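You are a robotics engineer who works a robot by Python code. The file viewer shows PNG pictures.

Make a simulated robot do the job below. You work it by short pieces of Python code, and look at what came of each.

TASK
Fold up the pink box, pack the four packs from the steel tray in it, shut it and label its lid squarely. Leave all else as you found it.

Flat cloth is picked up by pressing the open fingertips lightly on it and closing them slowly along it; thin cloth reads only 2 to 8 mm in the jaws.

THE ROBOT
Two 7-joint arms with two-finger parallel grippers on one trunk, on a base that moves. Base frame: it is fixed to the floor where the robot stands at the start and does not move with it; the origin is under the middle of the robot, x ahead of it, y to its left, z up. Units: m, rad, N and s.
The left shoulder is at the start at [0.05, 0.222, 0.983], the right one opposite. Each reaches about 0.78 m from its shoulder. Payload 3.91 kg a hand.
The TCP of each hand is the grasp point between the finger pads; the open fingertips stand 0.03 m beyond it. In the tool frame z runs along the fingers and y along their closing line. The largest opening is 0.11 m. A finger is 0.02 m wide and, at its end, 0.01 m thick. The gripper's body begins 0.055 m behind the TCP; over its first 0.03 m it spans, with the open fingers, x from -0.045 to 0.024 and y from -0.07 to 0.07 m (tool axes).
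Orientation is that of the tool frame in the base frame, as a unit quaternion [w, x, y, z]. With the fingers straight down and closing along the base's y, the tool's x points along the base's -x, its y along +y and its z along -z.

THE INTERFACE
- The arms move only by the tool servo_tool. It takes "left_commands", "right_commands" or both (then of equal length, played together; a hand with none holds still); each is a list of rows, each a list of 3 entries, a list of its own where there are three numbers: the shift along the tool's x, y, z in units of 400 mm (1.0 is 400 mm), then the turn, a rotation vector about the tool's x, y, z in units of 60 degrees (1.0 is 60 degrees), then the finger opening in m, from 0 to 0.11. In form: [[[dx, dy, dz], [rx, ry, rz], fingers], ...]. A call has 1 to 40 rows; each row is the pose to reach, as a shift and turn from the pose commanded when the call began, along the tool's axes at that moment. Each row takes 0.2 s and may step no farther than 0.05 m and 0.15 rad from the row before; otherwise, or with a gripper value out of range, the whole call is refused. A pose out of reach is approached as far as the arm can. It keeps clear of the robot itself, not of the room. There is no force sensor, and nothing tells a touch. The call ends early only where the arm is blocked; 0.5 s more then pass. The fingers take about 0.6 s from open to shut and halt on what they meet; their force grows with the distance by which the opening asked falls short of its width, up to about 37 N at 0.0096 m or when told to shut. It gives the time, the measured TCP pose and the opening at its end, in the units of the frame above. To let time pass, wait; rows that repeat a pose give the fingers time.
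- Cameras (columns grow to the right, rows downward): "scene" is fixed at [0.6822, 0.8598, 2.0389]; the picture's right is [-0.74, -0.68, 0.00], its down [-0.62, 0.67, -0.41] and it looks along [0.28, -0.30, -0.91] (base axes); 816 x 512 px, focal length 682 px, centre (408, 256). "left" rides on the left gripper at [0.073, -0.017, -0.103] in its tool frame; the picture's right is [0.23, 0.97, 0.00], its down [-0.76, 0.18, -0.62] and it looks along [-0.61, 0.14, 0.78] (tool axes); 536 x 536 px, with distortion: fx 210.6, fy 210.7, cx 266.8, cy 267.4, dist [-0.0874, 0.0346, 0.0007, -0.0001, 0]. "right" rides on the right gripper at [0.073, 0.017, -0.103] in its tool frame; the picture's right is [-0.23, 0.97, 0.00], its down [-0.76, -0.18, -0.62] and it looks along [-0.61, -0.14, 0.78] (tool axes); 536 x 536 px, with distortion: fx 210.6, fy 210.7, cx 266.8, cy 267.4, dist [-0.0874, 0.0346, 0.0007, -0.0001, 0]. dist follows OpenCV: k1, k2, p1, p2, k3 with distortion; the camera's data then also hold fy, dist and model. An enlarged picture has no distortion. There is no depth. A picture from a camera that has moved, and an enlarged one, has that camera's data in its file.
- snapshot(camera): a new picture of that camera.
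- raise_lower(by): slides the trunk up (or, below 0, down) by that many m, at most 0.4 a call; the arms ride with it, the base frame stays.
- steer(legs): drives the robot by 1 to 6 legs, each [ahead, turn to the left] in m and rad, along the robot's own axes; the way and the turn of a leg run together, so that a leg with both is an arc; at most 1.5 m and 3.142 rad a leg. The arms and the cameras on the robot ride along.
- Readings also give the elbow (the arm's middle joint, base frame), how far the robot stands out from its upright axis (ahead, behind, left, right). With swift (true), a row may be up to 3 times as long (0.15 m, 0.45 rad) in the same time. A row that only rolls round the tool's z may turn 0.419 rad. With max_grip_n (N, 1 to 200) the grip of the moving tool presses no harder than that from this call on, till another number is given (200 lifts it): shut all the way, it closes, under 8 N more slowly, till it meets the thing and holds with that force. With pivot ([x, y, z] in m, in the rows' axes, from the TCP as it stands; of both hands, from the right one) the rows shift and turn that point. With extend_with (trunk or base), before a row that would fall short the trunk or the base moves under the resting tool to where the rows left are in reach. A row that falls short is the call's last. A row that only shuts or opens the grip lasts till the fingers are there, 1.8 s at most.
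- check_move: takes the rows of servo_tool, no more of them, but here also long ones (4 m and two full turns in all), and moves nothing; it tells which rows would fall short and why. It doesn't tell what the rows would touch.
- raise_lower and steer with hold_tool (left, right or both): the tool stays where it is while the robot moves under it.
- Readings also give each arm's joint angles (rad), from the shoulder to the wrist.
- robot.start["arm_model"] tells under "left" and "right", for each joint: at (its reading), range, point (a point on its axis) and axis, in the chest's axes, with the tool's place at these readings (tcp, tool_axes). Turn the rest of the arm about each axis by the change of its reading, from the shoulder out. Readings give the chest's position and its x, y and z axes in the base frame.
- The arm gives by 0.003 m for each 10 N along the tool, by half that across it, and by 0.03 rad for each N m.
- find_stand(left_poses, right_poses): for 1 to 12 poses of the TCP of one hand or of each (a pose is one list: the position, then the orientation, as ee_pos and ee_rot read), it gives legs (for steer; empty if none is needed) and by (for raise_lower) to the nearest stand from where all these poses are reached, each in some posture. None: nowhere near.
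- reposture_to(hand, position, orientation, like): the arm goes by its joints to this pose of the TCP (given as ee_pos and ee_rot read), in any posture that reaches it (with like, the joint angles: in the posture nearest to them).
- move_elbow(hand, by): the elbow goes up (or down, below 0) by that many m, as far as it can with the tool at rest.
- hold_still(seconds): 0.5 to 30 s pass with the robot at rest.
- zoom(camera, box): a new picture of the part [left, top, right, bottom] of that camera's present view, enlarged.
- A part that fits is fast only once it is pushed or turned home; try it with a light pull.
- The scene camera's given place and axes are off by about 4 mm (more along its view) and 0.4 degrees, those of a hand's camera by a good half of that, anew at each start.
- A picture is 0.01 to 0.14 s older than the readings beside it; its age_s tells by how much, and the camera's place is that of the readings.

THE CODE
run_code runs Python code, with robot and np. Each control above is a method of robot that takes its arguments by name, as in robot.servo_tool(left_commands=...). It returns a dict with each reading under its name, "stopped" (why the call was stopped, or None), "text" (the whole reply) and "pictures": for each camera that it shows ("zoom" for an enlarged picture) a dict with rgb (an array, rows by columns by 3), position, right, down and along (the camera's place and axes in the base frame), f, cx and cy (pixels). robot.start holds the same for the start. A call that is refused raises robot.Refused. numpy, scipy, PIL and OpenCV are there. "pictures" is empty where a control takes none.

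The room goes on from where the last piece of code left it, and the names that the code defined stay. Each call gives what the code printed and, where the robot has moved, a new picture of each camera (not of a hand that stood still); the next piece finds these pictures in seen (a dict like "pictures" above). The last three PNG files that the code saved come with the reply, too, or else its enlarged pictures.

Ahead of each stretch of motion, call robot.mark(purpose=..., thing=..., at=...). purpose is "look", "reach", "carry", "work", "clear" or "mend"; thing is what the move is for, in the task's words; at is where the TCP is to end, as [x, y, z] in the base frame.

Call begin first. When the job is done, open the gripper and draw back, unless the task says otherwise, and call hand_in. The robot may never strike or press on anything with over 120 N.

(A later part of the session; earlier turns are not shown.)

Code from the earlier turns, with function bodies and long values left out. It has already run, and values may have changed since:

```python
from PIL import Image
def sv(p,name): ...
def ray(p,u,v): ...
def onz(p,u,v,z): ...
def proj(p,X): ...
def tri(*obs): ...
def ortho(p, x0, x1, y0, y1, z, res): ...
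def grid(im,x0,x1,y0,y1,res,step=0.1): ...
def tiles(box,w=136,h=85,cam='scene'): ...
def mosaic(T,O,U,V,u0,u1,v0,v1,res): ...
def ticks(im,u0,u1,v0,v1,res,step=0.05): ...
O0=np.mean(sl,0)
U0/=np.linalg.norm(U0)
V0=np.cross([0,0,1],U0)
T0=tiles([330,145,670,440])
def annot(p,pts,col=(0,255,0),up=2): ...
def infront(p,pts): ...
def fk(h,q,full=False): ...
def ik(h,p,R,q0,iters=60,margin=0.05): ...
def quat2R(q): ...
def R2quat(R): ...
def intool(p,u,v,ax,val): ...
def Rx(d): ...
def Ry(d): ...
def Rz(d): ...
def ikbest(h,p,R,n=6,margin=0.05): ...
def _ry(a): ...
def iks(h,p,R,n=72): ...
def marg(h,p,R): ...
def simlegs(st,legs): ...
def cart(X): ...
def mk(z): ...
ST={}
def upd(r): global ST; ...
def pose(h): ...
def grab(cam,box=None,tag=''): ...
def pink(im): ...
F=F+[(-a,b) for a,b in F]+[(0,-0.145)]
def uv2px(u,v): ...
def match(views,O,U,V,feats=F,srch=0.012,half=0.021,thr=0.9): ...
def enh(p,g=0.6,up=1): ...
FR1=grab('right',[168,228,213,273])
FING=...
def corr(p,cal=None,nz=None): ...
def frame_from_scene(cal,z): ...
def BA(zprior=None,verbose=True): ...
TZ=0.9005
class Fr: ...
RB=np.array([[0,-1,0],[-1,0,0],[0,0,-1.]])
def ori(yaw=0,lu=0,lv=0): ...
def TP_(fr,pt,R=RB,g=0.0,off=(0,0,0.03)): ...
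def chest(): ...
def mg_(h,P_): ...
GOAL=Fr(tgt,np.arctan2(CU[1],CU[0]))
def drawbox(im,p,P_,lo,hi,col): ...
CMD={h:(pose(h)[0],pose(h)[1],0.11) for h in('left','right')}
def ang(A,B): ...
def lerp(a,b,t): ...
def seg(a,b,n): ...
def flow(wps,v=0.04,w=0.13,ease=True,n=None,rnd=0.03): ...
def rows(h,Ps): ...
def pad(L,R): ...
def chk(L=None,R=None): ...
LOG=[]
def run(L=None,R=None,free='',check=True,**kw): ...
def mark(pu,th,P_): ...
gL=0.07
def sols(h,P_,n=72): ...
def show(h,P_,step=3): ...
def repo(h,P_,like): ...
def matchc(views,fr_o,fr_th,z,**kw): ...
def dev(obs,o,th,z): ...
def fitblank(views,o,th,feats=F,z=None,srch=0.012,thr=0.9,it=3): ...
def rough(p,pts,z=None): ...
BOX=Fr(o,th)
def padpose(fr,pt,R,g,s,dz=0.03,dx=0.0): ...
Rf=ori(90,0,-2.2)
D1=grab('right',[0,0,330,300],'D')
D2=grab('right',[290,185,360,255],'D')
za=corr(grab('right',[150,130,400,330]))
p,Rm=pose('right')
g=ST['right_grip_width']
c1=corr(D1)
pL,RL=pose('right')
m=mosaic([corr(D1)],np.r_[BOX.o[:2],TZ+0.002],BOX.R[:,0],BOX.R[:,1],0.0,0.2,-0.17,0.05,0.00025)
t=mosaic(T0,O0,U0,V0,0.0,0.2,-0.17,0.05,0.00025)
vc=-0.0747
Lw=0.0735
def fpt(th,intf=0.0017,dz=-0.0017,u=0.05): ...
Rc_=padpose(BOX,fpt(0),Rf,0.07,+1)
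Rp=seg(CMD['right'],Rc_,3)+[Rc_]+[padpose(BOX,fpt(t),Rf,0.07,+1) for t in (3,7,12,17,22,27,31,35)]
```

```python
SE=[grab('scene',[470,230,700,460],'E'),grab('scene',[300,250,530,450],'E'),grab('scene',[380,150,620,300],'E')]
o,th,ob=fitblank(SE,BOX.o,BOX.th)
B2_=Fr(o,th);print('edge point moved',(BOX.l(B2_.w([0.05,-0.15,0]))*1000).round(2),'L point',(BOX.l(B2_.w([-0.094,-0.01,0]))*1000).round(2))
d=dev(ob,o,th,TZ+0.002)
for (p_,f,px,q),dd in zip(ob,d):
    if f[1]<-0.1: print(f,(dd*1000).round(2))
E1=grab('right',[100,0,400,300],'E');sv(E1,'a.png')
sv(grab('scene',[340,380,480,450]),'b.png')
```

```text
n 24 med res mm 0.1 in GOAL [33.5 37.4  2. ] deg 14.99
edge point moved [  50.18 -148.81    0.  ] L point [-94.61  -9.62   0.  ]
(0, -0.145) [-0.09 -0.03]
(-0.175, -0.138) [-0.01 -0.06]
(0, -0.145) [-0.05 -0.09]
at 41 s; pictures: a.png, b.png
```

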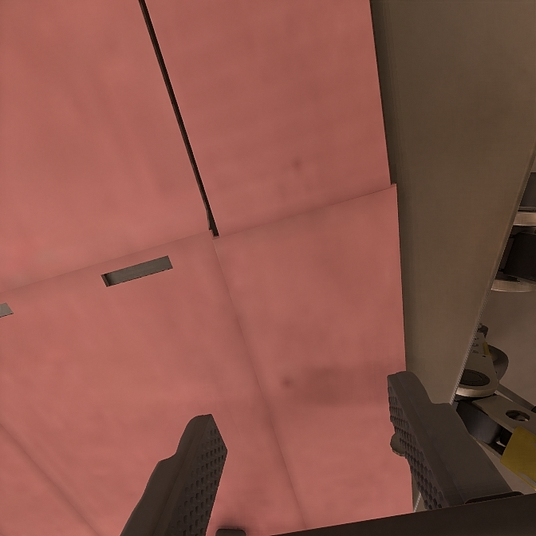

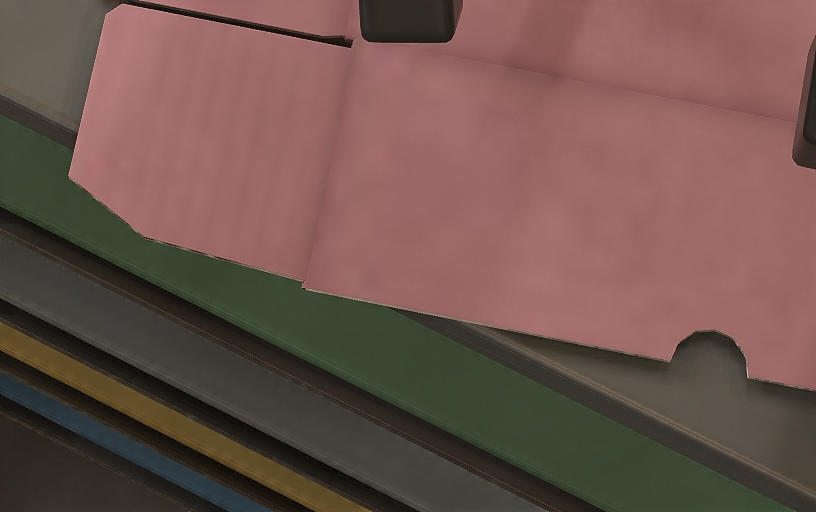

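```python
BOXo=BOX
vc=-0.0735
Lc=(CMD['left'][0]+[0,0,-0.004],CMD['left'][1],gL)
P1=padpose(BOX,[0.05,-0.153,0.008],Rf,0.07,+1);P2=padpose(BOX,[0.05,-0.152,-0.002],Rf,0.07,+1);P3=padpose(BOX,fpt(0,0.0033,-0.002),Rf,0.07,+1)
Rp=flow([CMD['right'],P1],v=0.02)+[P2,P2]+seg(P2,P3,3)+[padpose(BOX,fpt(t,0.0033+t*0.0001,-0.002),Rf,0.07,+1) for t in (3,6,9)]
Lp=seg(CMD['left'],Lc,3)
mark('mend','pink box front wall',Rp[-1])
r=run(Lp,Rp)
Image.fromarray(enh(grab('right',[270,100,380,300]))).save('a.png')
```

```text
check: 11 rows; every row is in reach
t 44.1 stopped None ["left joints allow a turn about the tool's z of: [4.189, -1.745]", "right joints allow a turn about the tool's z of: [3.491, -2.443]"]
left tip [-93.6 -10.    1.6] err [2.  2.6 7.1] [ 8. -3.  8.] g 0.07 q [ 1.55  0.36 -1.7   1.58  1.54 -1.43  1.22]
right tip [  51.1 -110.4    9.6] err [ 1.2 -3.  -1.2] [-9.  2.  5.] g 0.0711 q [ 1.68  0.64 -1.84  1.97  1.54 -1.33 -0.5 ]
at 44 s; pictures: scene, right, a.png
```

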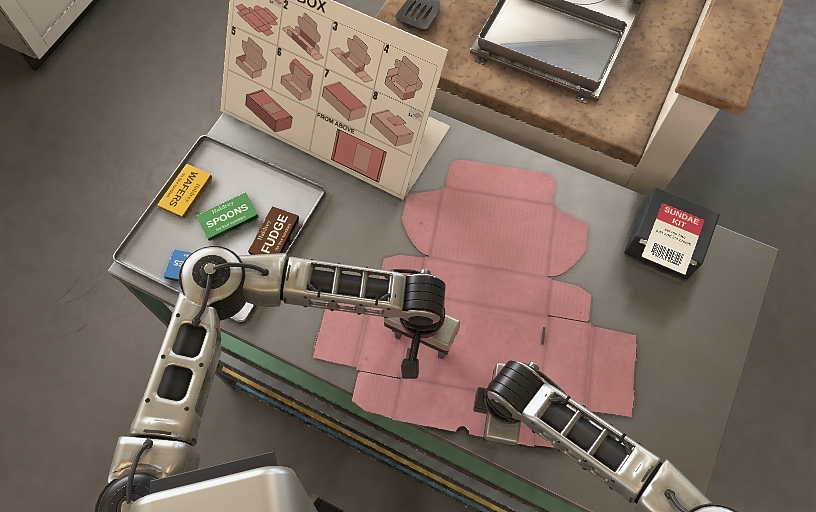

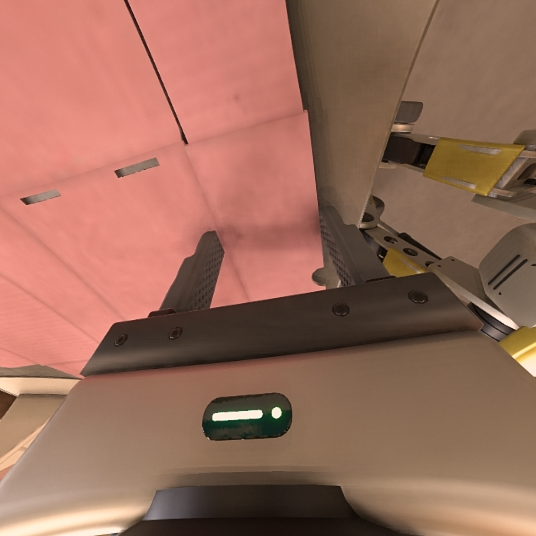

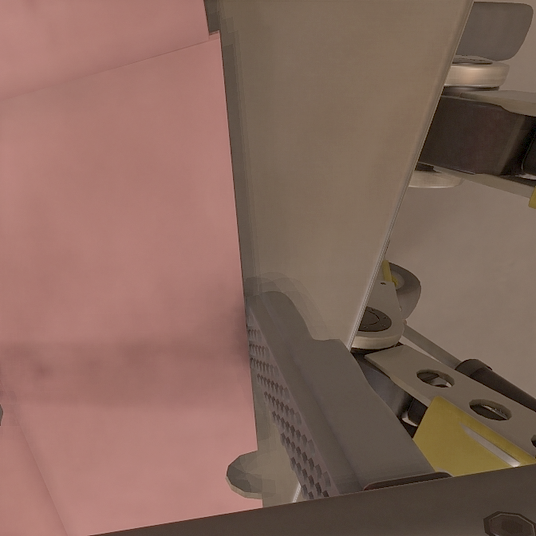

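```python
G1=grab('right',[295,190,350,245]);Image.fromarray(enh(G1)).save('a.png')
FB=[f for f in F if f[1]>-0.075]
def scenefit(feats=FB,boxes=([470,230,700,460],[300,250,530,450],[380,150,620,300])):
    o,th,ob=fitblank([grab('scene',list(b)) for b in boxes],BOX.o,BOX.th,feats=feats);return Fr(o,th)
B3=scenefit();print('crease moved',(BOX.l(B3.w([0.05,-0.077,0]))*1000).round(2))
```

```text
n 21 med res mm 0.11 in GOAL [33.  38.4  2. ] deg 15.38
crease moved [ 50.04 -74.39   0.  ]
at 44 s; pictures: a.png
```

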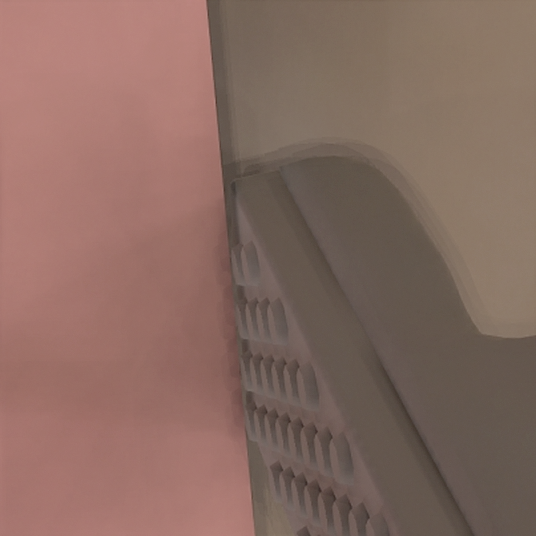

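```python
def lean(t): return -2.2-min(max(t-9,0)*0.4,8)
Rp=[padpose(BOX,fpt(t,0.0042,-0.002),ori(90,0,lean(t)),0.07,+1) for t in (14,20,26,32,38,44,50,56)]
vc2=-0.0722
Rv=ori(90,0,0)
Rp+=seg(Rp[-1],padpose(BOX,[0.05,vc2-0.020,0.052],ori(90,0,-5),0.07,+1),2)
Rp+=seg(Rp[-1],padpose(BOX,[0.05,vc2-0.001,0.047],Rv,0.07,+1),2)
Rp+=seg(Rp[-1],padpose(BOX,[0.05,vc2+0.045*np.tan(np.radians(25))-0.001,0.046],Rv,0.07,+1),3)
print([round(mg_('right',p),2) for p in Rp])
mark('work','pink box front wall',Rp[-1])
r=run(None,Rp)
H1=grab('right',[0,0,400,300]);sv(H1,'a.png')
```

```text
[np.float64(0.51), np.float64(0.48), np.float64(0.45), np.float64(0.44), np.float64(0.46), np.float64(0.48), np.float64(0.5), np.float64(0.52), np.float64(0.61), np.float64(0.68), np.float64(0.65), np.float64(0.65), np.float64(0.66), np.float64(0.66), np.float64(0.66)]
check: 15 rows; every row is in reach
t 47.7 stopped None ["right joints allow a turn about the tool's z of: [3.84, -2.094]"]
left tip [-93.7 -10.    1.6] err [2.  2.6 7.1] [ 7. -1.  8.] g 0.07 q [ 1.55  0.36 -1.7   1.58  1.54 -1.43  1.22]
right tip [ 50.4 -17.7  45.3] err [ 0.4 -0.6 -0.7] [ 2. -1.  3.] g 0.0708 q [ 1.68  0.44 -1.74  1.52  1.68 -1.45 -0.76]
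at 48 s; pictures: scene, right, a.png
```

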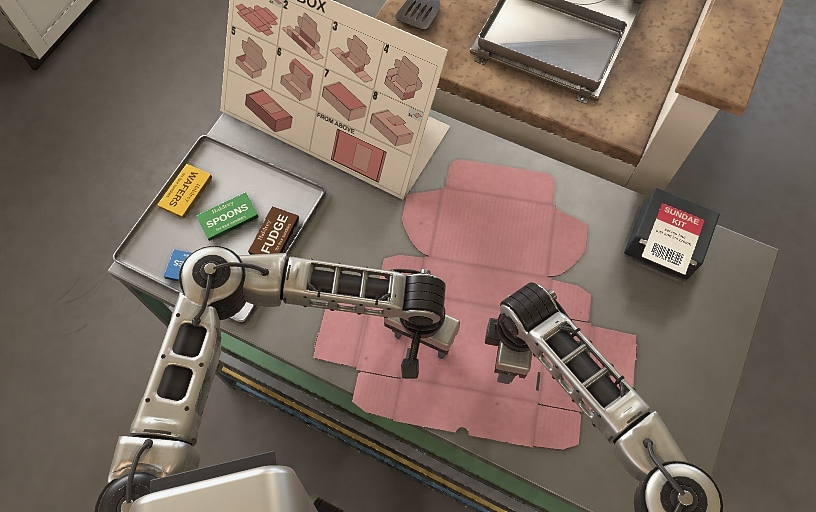

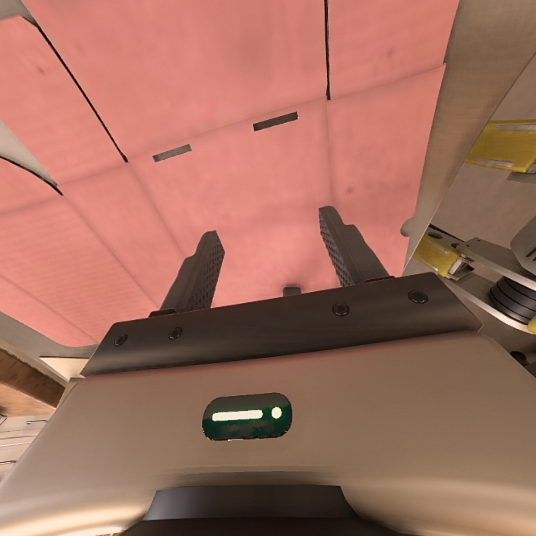

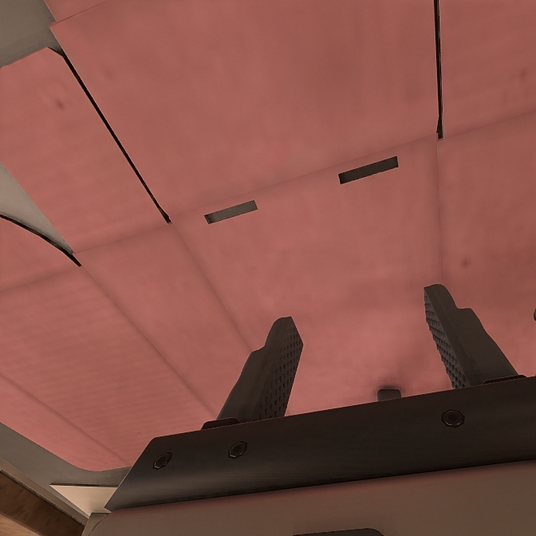

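```python
BOX=scenefit(F)
zz=corr(grab('scene',[335,370,475,460]))
m=mosaic([zz],BOX.o+[0,0,0.001],BOX.R[:,0],BOX.R[:,1],-0.22,0.02,-0.20,-0.07,0.00025)
Image.fromarray(ticks(m,-0.22,0.02,-0.20,-0.07,0.00025,0.02)).save('a.png')
for lv in (-15,-25,-35):
  for lu in (0,-15,15):
    print(lv,lu,[round(mg_('left',padpose(BOX,[-0.103,v,z],ori(-90,lu,lv),0.07,-1)),2) for v,z in ((-0.165,0.03),(-0.146,-0.012),(-0.135,0.03),(-0.11,0.05))])
```

```text
n 23 med res mm 0.22 in GOAL [33.1 38.5  2. ] deg 15.42
-15 0 [np.float64(0.36), np.float64(0.43), np.float64(0.43), np.float64(0.49)]
-15 -15 [np.float64(0.18), np.float64(0.26), np.float64(0.26), np.float64(0.32)]
-15 15 [np.float64(0.45), np.float64(0.48), np.float64(0.48), np.float64(0.51)]
-25 0 [np.float64(0.29), np.float64(0.35), np.float64(0.35), np.float64(0.4)]
-25 -15 [np.float64(0.11), np.float64(0.18), np.float64(0.17), np.float64(0.23)]
-25 15 [np.float64(0.39), np.float64(0.4), np.float64(0.44), np.float64(0.46)]
-35 0 [np.float64(0.24), np.float64(0.3), np.float64(0.28), np.float64(0.32)]
-35 -15 [np.float64(0.06), np.float64(0.14), np.float64(0.11), np.float64(0.15)]
-35 15 [np.float64(0.3), np.float64(0.32), np.float64(0.36), np.float64(0.41)]
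at 48 s; pictures: a.png
```

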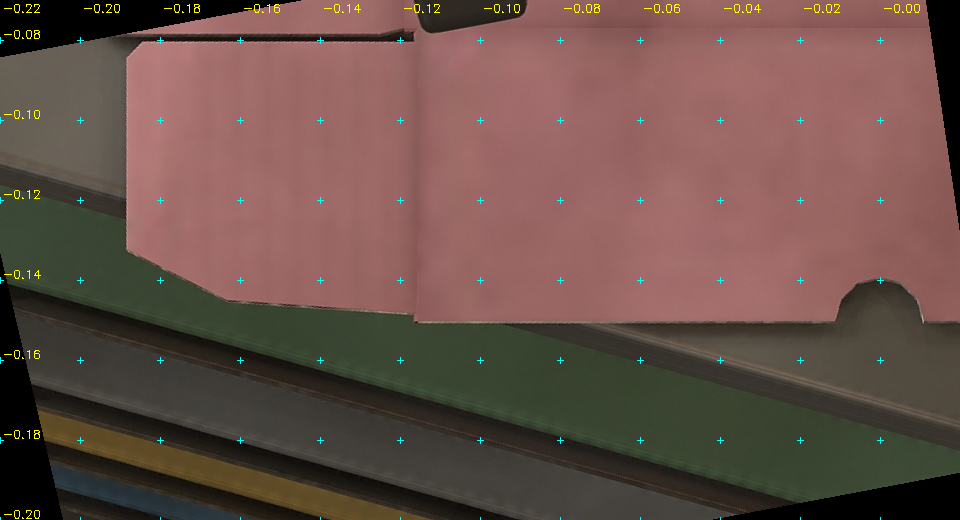

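```python
Rh0=TP_(BOX,[0.05,0.008,0.012],ori(90),0.03);Rh=TP_(BOX,[0.05,0.008,-0.0045],ori(90),0.03)
Rp=flow([CMD['right'],Rh0],v=0.02)+seg(Rh0,Rh,3)
dL=0.012
def Lf(v,z,lam,d=dL,u=-0.116): return padpose(BOX,[u,v,z],ori(-90,0,-lam),0.07,-1,dz=0.03-d)
La=TP_(BOX,[-0.096,-0.02,0.04],ori(-20),0.07)
Lb=Lf(-0.160,0.04,22);Lc=Lf(-0.157,0.0,25)
Lp=flow([CMD['left'],La,Lb,Lc],v=0.03,w=0.14,rnd=0.015)
mark('mend','pink box front wall',Lc)
r=run(Lp,Rp,free='l')
Image.fromarray(enh(grab('left',[130,110,330,310]))).save('a.png')
```

```text
check: 13 rows; every row is in reach
t 50.7 stopped None ["left joints allow a turn about the tool's z of: [4.014, -2.618]", "right joints allow a turn about the tool's z of: [3.84, -2.094]"]
left tip [-115.5 -121.1    4.4] err [ 0.6 -0.9  0.5] [-0.  1.  1.] g 0.07 q [ 1.66  0.24 -1.91  2.21  1.12 -1.54  0.72]
right tip [49.3  8.6  2.7] err [-0.8  0.5  7.2] [ 3. -3. -0.] g 0.0307 q [ 1.59  0.36 -1.77  1.34  1.63 -1.38 -0.86]
at 51 s; pictures: scene, right, left, a.png
```

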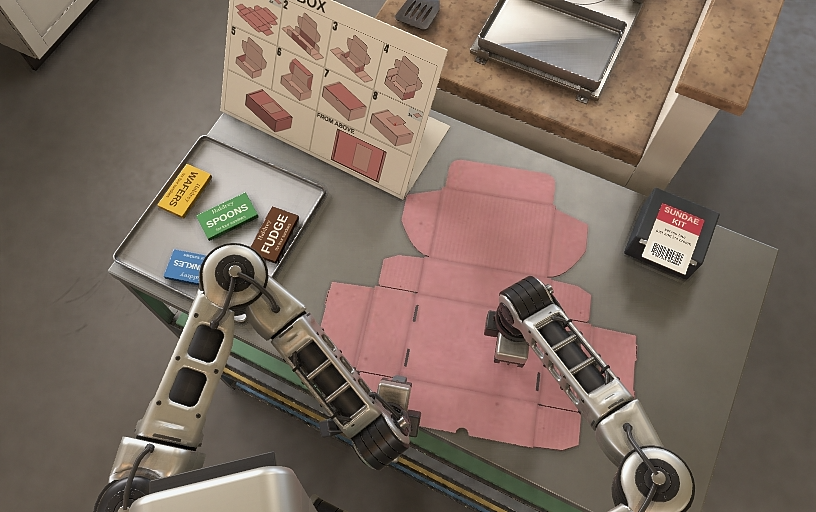

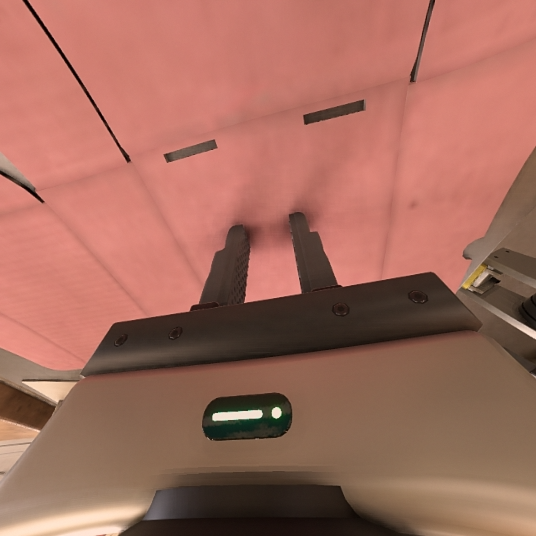

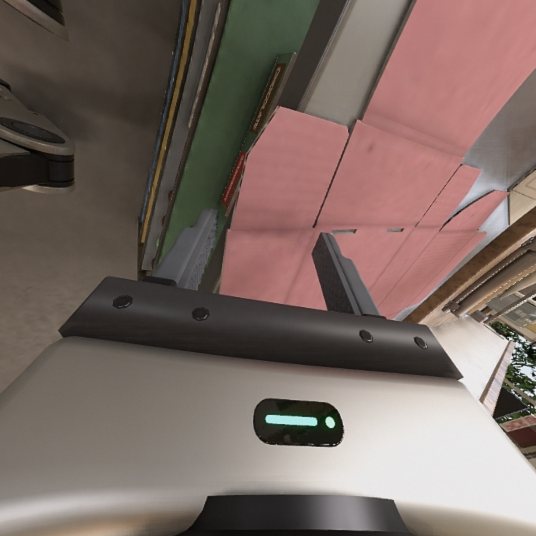

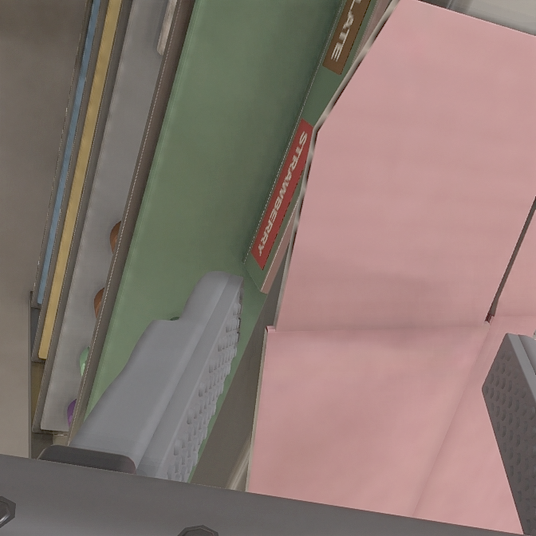

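```python
za=corr(grab('left',[130,110,330,310]));print((BOX.l(onz(za,269,329,TZ+0.002))*1000).round(1))
vc=-0.077
def arcL(th,lam,d,u=-0.116,intf=0.001):
    t=np.radians(th);return Lf(vc-(Lw-intf)*np.cos(t)-0.001*np.sin(t),Lw*np.sin(t),lam,d,u)
Lp=[Lf(-0.152,0.0,25),arcL(2,25,0.012)]+[arcL(*a) for a in [(8,25,.012),(15,25,.012),(22,25,.012),(30,25,.013),(38,25,.015),(46,24,.018),(54,21,.021,-0.114),(62,17,.024,-0.108),(70,12,.026,-0.101),(78,7,.027,-0.095),(86,2,.028,-0.091)]]
Le=padpose(BOX,[-0.09,vc+0.045*np.tan(np.radians(25))-0.001,0.046],ori(-90),0.07,-1)
Lp+=seg(Lp[-1],Le,4)
mark('work','pink box front wall',Le)
r=run(Lp,None,free='l')
sv(grab('right',[200,0,536,300]),'a.png')
```

```text
[-114.2 -149.1    2. ]
check: 17 rows; every row is in reach
t 54.5 stopped None ["left joints allow a turn about the tool's z of: [2.793, -3.491]"]
left tip [-90.2 -21.4  45. ] err [-0.2  0.6 -1. ] [-0.  0.  2.] g 0.07 q [ 1.65  0.36 -1.7   1.61  1.64 -1.47 -0.06]
right tip [49.  11.   2.6] err [-0.9  2.8  7.1] [5. 3. 2.] g 0.0297 q [ 1.6   0.35 -1.79  1.33  1.64 -1.37 -0.86]
at 54 s; pictures: scene, left, a.png
```

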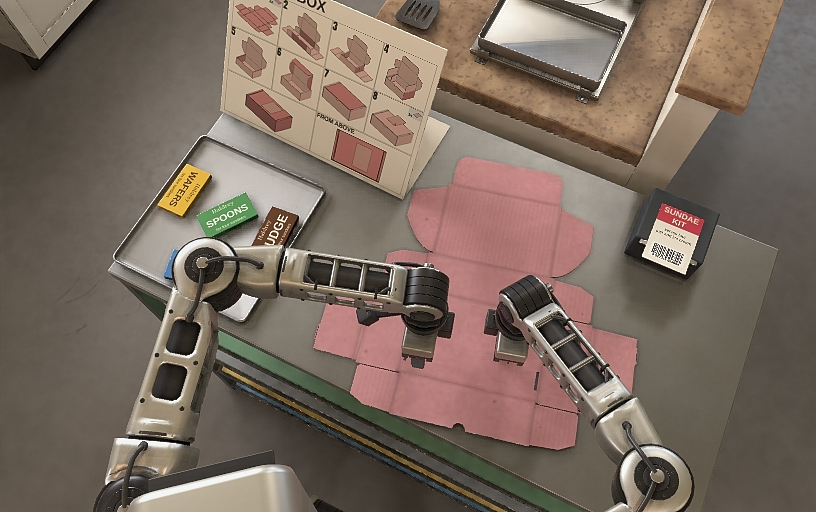

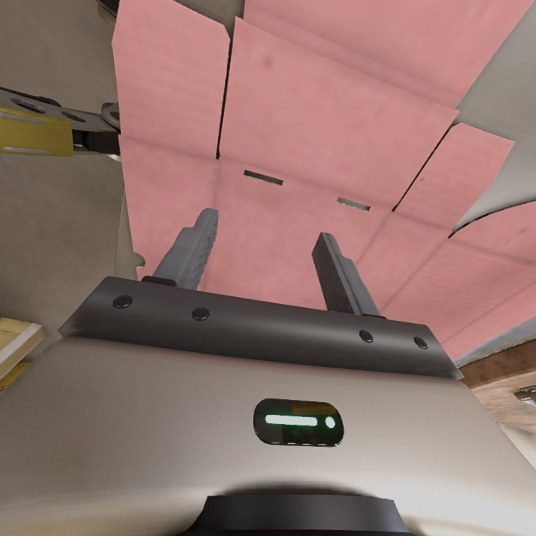

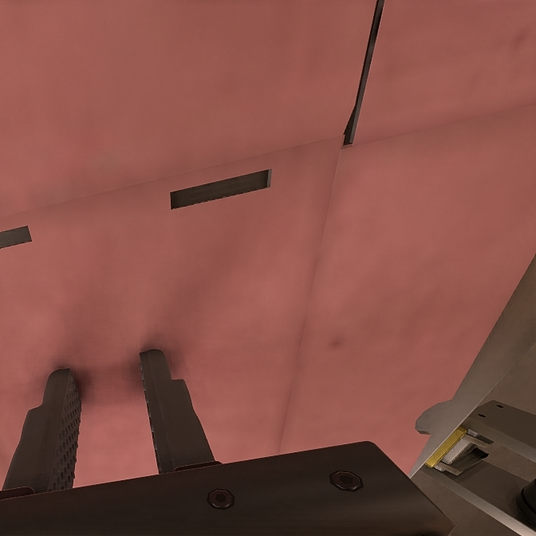

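```python
Bo=BOX
S1=grab('scene');o,th=rough(S1,[((0.271,0.071),(638,340)),((-0.271,-0.071),(314,347)),((0.1125,-0.0405),(537,381))]);BOX=Fr(o,th)
BOX=scenefit(F)
for q in ([0.05,0.008,0],[-0.116,-0.15,0],[0,0,0]): print(q,((Bo.l(BOX.w(q))-q)*1000).round(1))
print(np.degrees(BOX.th-Bo.th))
for t,h,e,er in LOG: print(t,h,(e@BOX.R*1000).round(1),(er@BOX.R*1000).round(0))
sv(grab('left',[90,0,330,300]),'a.png');sv(grab('scene',[330,330,600,470]),'b.png')
```

```text
n 23 med res mm 0.19 in GOAL [30.7 42.8  2. ] deg 12.91
[0.05, 0.008, 0] [-0.8  2.6  0. ]
[-0.116, -0.15, 0] [-7.6 10.   0. ]
[0, 0, 0] [-1.1  4.7  0. ]
-2.5041809239094683
32.6 left [1.4 0.8 2. ] [ 3. -1. -0.]
32.6 right [-0.8  0.1 -0.4] [ 0.  0. -2.]
35.0 left [1.8 1.5 3.7] [ 5. -2.  1.]
35.0 right [ 0.8 -0.8  0.1] [ 5. -2. -5.]
38.6 left [1.3 1.3 3.6] [ 5. -2.  1.]
38.6 right [ 0.6 -1.5  1. ] [-2.  4.  5.]
41.5 left [2.2 2.4 3.1] [ 5. -2.  4.]
41.5 right [0.5 0.4 0.9] [2. 5. 3.]
44.1 left [1.9 2.7 7.1] [ 8. -3.  8.]
44.1 right [ 1.3 -3.  -1.2] [-9.  2.  5.]
47.7 left [1.9 2.7 7.1] [ 7. -1.  8.]
47.7 right [ 0.4 -0.5 -0.7] [ 2. -0.  3.]
50.7 left [ 0.6 -0.8  0.5] [-0.  1.  1.]
50.7 right [-0.8  0.5  7.2] [ 3. -3. -0.]
54.5 left [-0.2  0.6 -1. ] [-0.  0.  2.]
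54.5 right [-1.   2.8  7.1] [5. 3. 2.]
at 54 s; pictures: a.png, b.png
```

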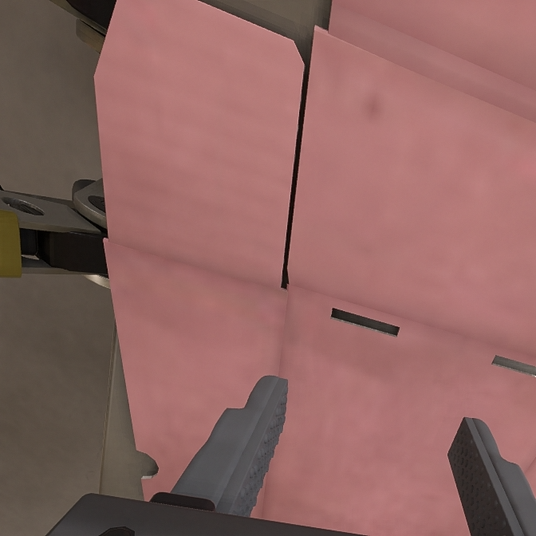

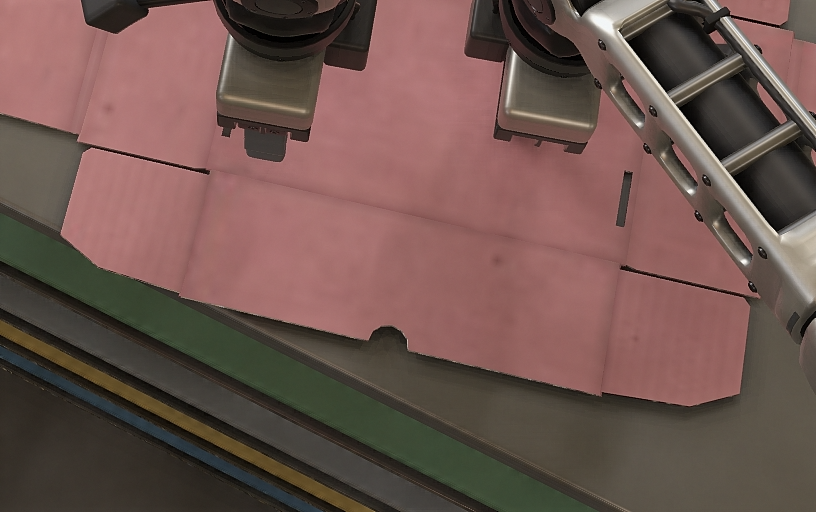

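```python
Ra=CMD['right'];dv=GOAL.R@np.array([-0.008,-0.045,0])
Rb=(Ra[0]+dv,Ra[1],Ra[2])
Rp=flow([Ra,Rb],v=0.010)
Lw_=Lf(-0.175,0.055,20,u=-0.115)
Lp=flow([CMD['left'],Lw_],n=len(Rp)+1)
mark('carry','pink box',Rb)
r=run(Lp,Rp,free='l')
Bo=BOX
S1=grab('scene');sv(S1,'a.png')
```

```text
check: 7 rows; every row is in reach
t 56.1 stopped None ["left joints allow a turn about the tool's z of: [3.665, -2.618]", "right joints allow a turn about the tool's z of: [3.665, -2.269]"]
left tip [-114.9 -138.2   55.7] err [ 0.  -0.3  0. ] [ 3. -5.  3.] g 0.07 q [ 1.79  0.34 -1.79  2.26  1.34 -1.51  0.59]
right tip [ 33.5 -31.6   3. ] err [0.4 4.9 7.5] [ 4. -1. -2.] g 0.0302 q [ 1.63  0.41 -1.82  1.55  1.62 -1.35 -0.7 ]
at 56 s; pictures: scene, right, left, a.png
```

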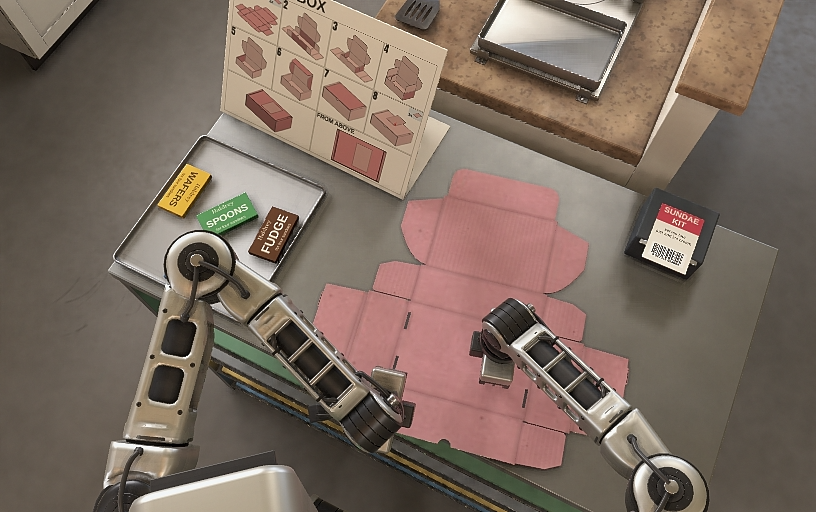

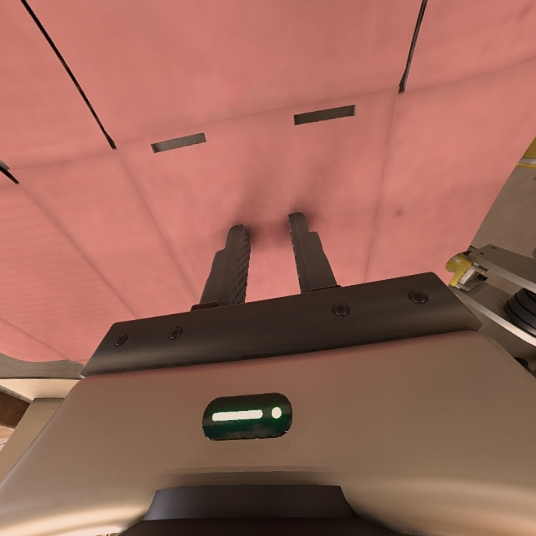

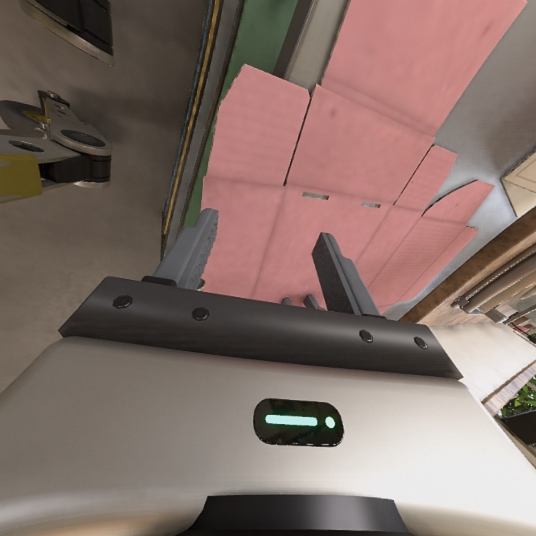

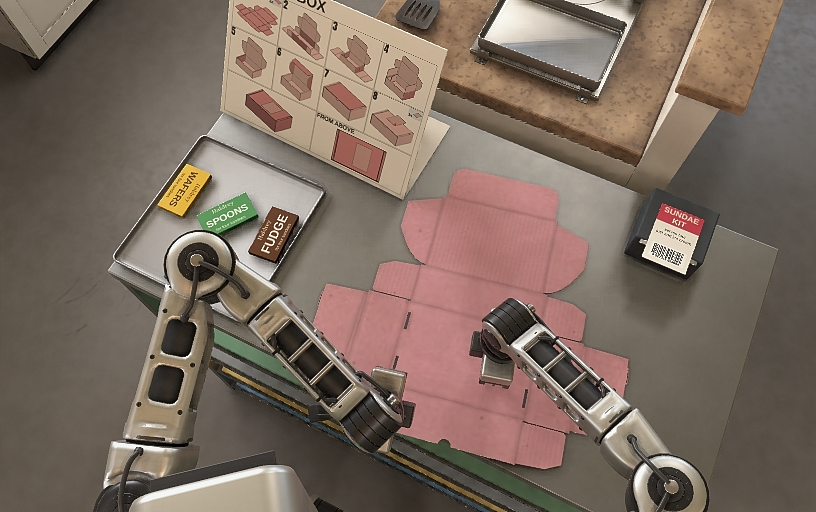

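```python
o,th=rough(S1,[((0.271,0.071),(629,359)),((-0.271,0.071),(326,283)),((-0.1125,0.0405),(408,320)),((0.1125,-0.0405),(525,399))]);BOX=Fr(o,th)
BOX=scenefit(F,boxes=([470,230,700,480],[300,250,530,460],[380,150,620,320]))
print('material point moved',((Bo.l(BOX.w([0.05,0.008,0]))-[0.05,0.008,0])*1000).round(1))
# table edge in GOAL v (from the earlier picture): point (-0.0775,-0.1505) of the frame at that time
Bprev=Fr(GOAL.w([0.0331,0.0385,0]),GOAL.th+np.radians(15.42));EDGE=GOAL.l(Bprev.w([-0.0775,-0.1505,0]))[1];print('edge',EDGE)
for u in (-0.116,-0.1,-0.05,0,0.05,0.116): print(u,'overhang',round((EDGE-GOAL.l(BOX.w([u,-0.1505,0]))[1])*1000,1))
for u in (-0.10,-0.06):
 for lv in (-30,-40,-50):
  for lu in (0,15):
    print(u,lv,lu,[round(float(mg_('left',padpose(BOX,[u,v,z],ori(-90,lu,lv),0.07,-1))),2) for v,z in ((-0.17,0.03),(-0.135,-0.02),(-0.125,0.02),(-0.11,0.04))])
```

```text
n 33 med res mm 0.22 in GOAL [24.9 10.3  2. ] deg 11.2
material point moved [-12.7 -31.8   0. ]
edge -0.12718907780513095
-0.116 overhang 32.6
-0.1 overhang 29.5
-0.05 overhang 19.8
0 overhang 10.1
0.05 overhang 0.4
0.116 overhang -12.4
-0.1 -30 0 [0.12, 0.23, 0.21, 0.23]
-0.1 -30 15 [0.31, 0.38, 0.4, 0.42]
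-0.1 -40 0 [0.08, 0.19, 0.16, 0.17]
-0.1 -40 15 [0.24, 0.29, 0.33, 0.34]
-0.1 -50 0 [0.08, 0.18, 0.13, 0.13]
-0.1 -50 15 [0.12, 0.23, 0.22, 0.27]
-0.06 -30 0 [0.26, 0.36, 0.34, 0.37]
-0.06 -30 15 [0.28, 0.32, 0.35, 0.38]
-0.06 -40 0 [0.23, 0.32, 0.29, 0.3]
-0.06 -40 15 [0.19, 0.24, 0.27, 0.3]
-0.06 -50 0 [0.16, 0.25, 0.27, 0.27]
-0.06 -50 15 [0.07, 0.17, 0.15, 0.2]
at 56 s; pictures: 134_zoom.png, 135_zoom.png, 136_zoom.png
```

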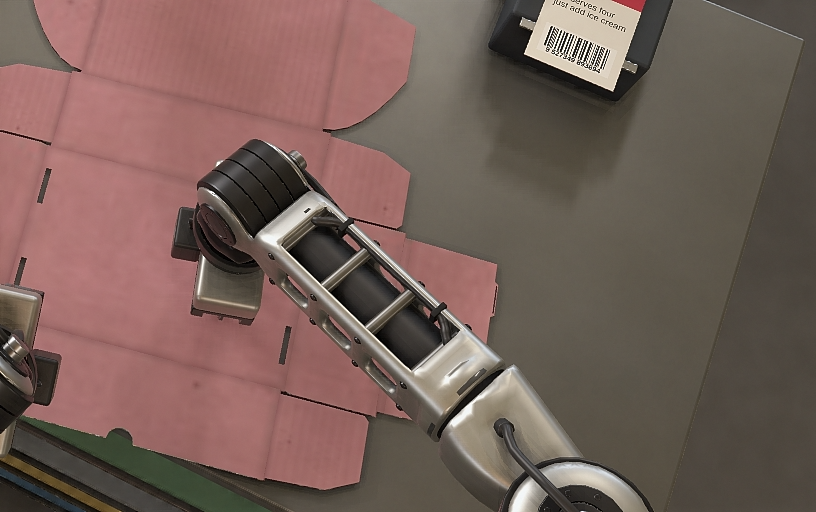

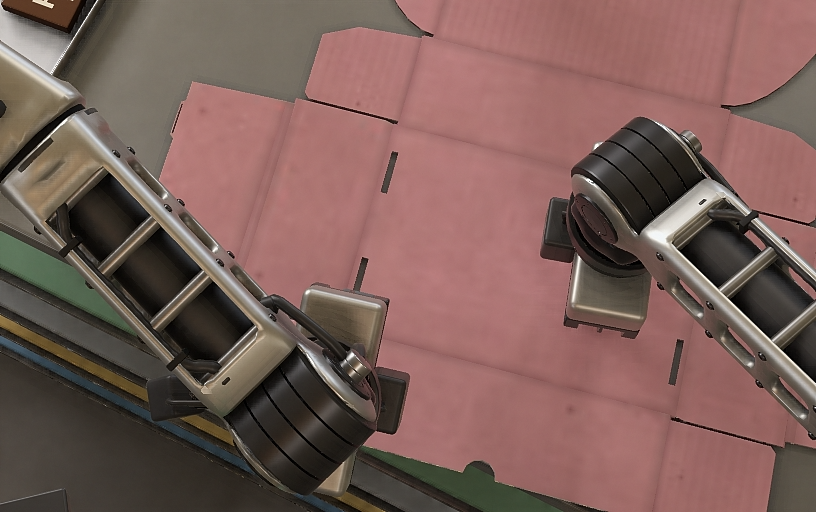

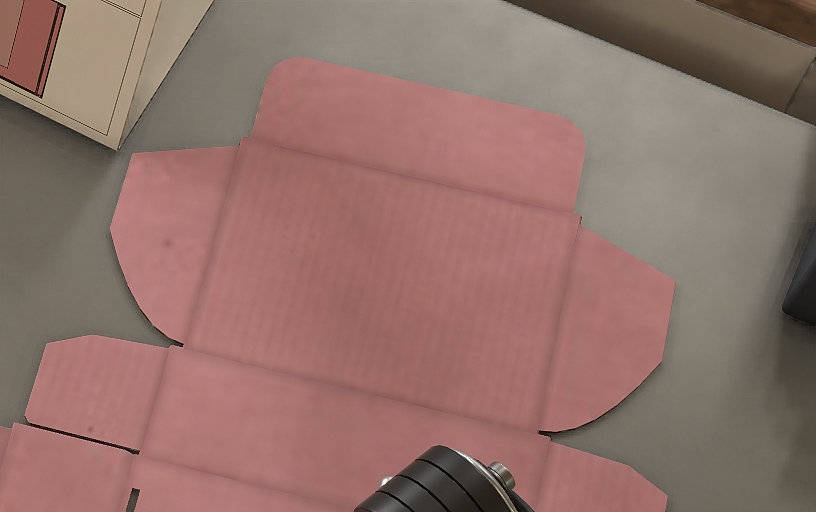

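```python
Ra=CMD['right'];Rup=(Ra[0]+[0,0,0.02]+BOX.R@[0,0.003,0],Ra[1],0.04)
Rh0=TP_(BOX,[0.035,-0.022,0.012],RB,0.11);Rh=TP_(BOX,[0.035,-0.022,-0.008],RB,0.11)
Rp=flow([Ra,Rup,Rh0],v=0.02,w=0.145,rnd=0.008)+seg(Rh0,Rh,3)
uL=-0.097
def Lf(v,z,lam,d,u=uL,g=0.05): return padpose(BOX,[u,v,z],ori(-90,0,-lam),g,-1,dz=0.03-d)
La=Lf(-0.180,0.035,30,0.025);Lb=Lf(-0.174,-0.004,38,0.025);Lc=Lf(-0.154,-0.002,38,0.025)
Lp=flow([CMD['left'],La,Lb,Lc],v=0.012,rnd=0.008)
print([round(float(mg_('left',p)),2) for p in Lp])
mark('mend','pink box front wall',Lc)
r=run(Lp,Rp,free='l')
def arcL(th,lam,d,u=uL,intf=0.0005):
    t=np.radians(th);return Lf(vc-(Lw-intf)*np.cos(t)-0.001*np.sin(t),Lw*np.sin(t),lam,d,u)
Lp=[arcL(t,38,0.025) for t in (1,6,12,18,24,30,35)]
mark('work','pink box front wall',Lp[-1])
r=run(Lp,None)
sv(grab('right'),'a.png')
```

```text
[0.23, 0.2, 0.17, 0.15, 0.14, 0.14, 0.16, 0.17, 0.19, 0.2]
check: 17 rows; every row is in reach
t 60.0 stopped None ["left joints allow a turn about the tool's z of: [2.793, -2.443]", "right joints allow a turn about the tool's z of: [1.92, -4.014]"]
left tip [ -98.8 -119.8   -5.8] err [-1.8 -0.9  0.6] [-2.  2. -1.] g 0.0505 q [ 1.7   0.06 -2.1   2.32  0.91 -1.65  0.98]
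right tip [ 34.5 -22.    3.8] err [-0.5 -0.2 11.8] [4. 0. 5.] g 0.1097 q [ 1.65  0.41 -1.84  1.64  1.63 -1.32  1.02]
check: 7 rows; every row is in reach
t 61.7 stopped None ["left joints allow a turn about the tool's z of: [4.189, -2.443]"]
left tip [ -98.3 -101.9   37.8] err [-1.2  0.4  0. ] [-2.  3.  0.] g 0.0512 q [ 1.8   0.15 -1.99  2.34  1.02 -1.64  0.87]
right tip [ 34.6 -22.1   2.5] err [-0.3 -0.1 10.5] [-1.  2.  1.] g 0.1098 q [ 1.65  0.41 -1.84  1.63  1.63 -1.33  1.02]
at 62 s; pictures: scene, right, left, a.png
```

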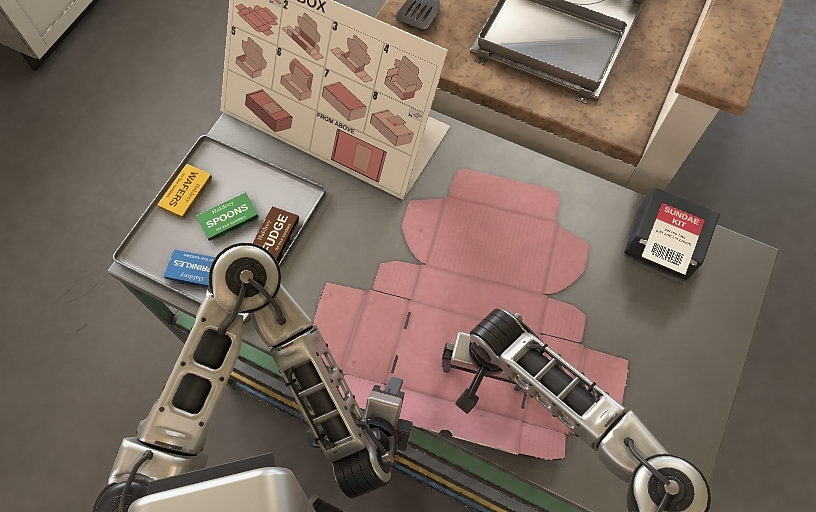

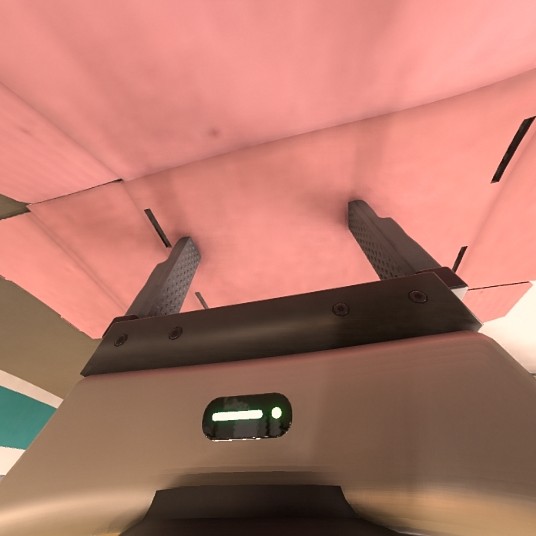

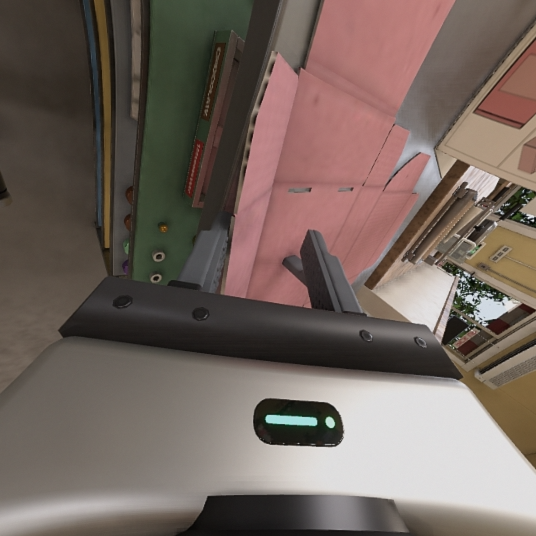

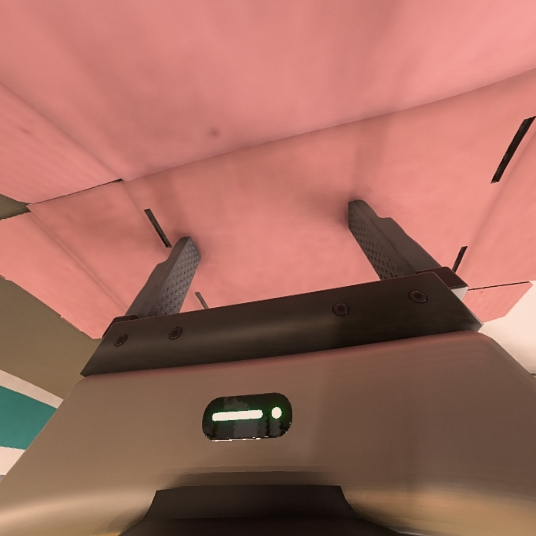

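```python
za=grab('left',[170,130,340,310]);Image.fromarray(enh(za)).save('a.png')
def hinge_angle(p,px,fr,kind,s=1):
    """angle of a point on a flap from a pixel: intersect ray with the plane across the crease through the known point"""
    pass
def onplane(p,px,fr,ax,val):
    o,d=ray(corr(p),*px);o=fr.l(o);d=d@fr.R;return o+d*(val-o[ax])/d[ax]
zs=grab('scene',[430,380,590,480]);sv(zs,'b.png')
```

```text
at 62 s; pictures: a.png, b.png
```

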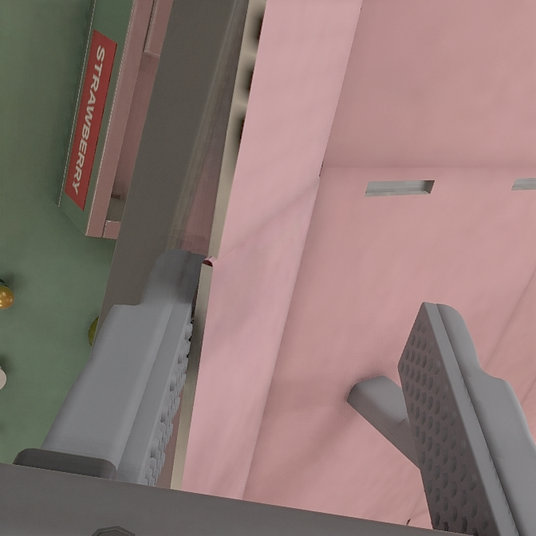

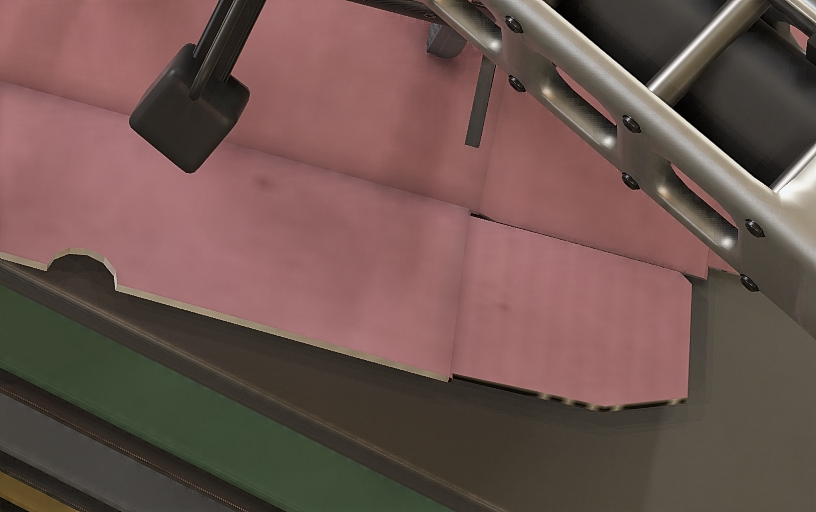

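```python
Lp=[arcL(*a) for a in [(42,35,.026),(50,30,.027),(58,24,.028),(66,18,.028),(74,12,.028),(82,6,.028),(89,0,.028)]]
Le=padpose(BOX,[uL,vc+0.045*np.tan(np.radians(25))-0.0015,0.046],ori(-90),0.05,-1)
Lp+=seg(Lp[-1],Le,4)
mark('work','pink box front wall',Le)
r=run(Lp,None)
za=grab('left',[100,20,400,310]);Image.fromarray(enh(za)).save('a.png')
```

```text
check: 11 rows; every row is in reach
t 64.3 stopped None ["left joints allow a turn about the tool's z of: [2.967, -2.618]"]
left tip [-96.7 -34.7  46.4] err [ 0.4 -2.   0.4] [-6.  1. -7.] g 0.0511 q [ 1.72  0.44 -1.78  1.79  1.68 -1.4  -0.06]
right tip [ 33.7 -20.2   1.9] err [-1.3  1.7  9.9] [ 3. -1. -4.] g 0.1097 q [ 1.65  0.41 -1.84  1.63  1.62 -1.32  1.02]
at 64 s; pictures: scene, left, a.png
```

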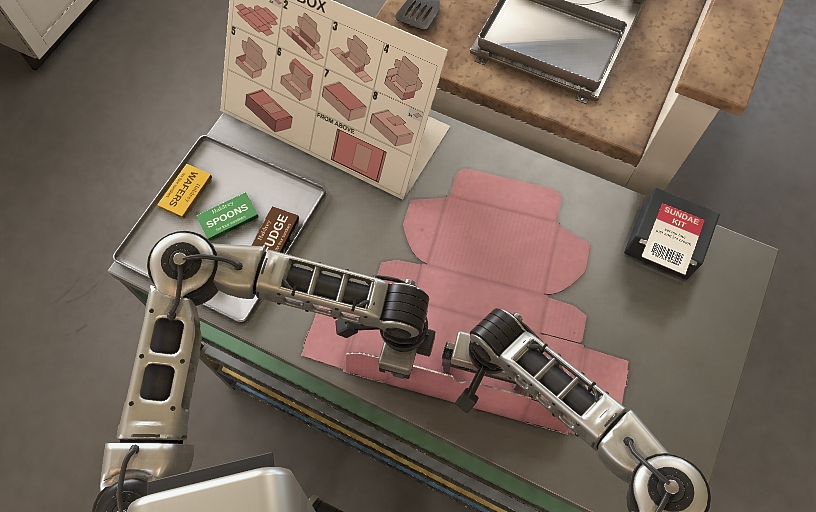

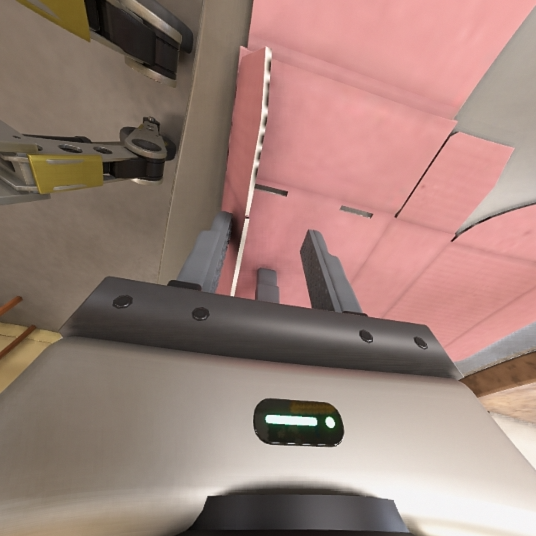

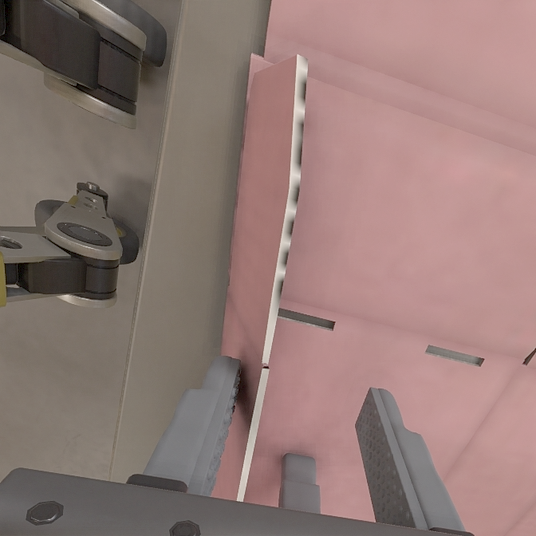

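```python
def wallang(p,px,u=-0.116,vc=-0.077):
    X=onplane(p,px,BOX,0,u);d=X[1:]-[vc,0.0015];return np.degrees(np.arctan2(d[1],-d[0])).round(1),(np.linalg.norm(d)*1000).round(1)
print('held at',wallang(za,(265.5,370)))
Lb=padpose(BOX,[uL,vc-0.030,0.046],ori(-90),0.06,-1)
mark('work','pink box front wall',Lb)
r=run(flow([CMD['left'],Lb],v=0.015),None,free='l')
za=grab('left',[100,20,400,310]);Image.fromarray(enh(za)).save('a.png')
```

```text
held at (np.float64(110.0), np.float64(78.2))
check: 4 rows; every row is in reach
t 66.5 stopped None ["left joints allow a turn about the tool's z of: [2.967, -2.967]"]
left tip [-96.9 -77.2  46. ] err [ 0.  -0.1  0. ] [-1. -4. -5.] g 0.06 q [ 1.75  0.44 -1.79  1.95  1.67 -1.38  0.09]
right tip [ 33.8 -20.1   1.9] err [-1.3  1.8  9.9] [ 3. -1. -4.] g 0.1097 q [ 1.65  0.41 -1.84  1.63  1.63 -1.33  1.02]
at 67 s; pictures: scene, left, a.png
```

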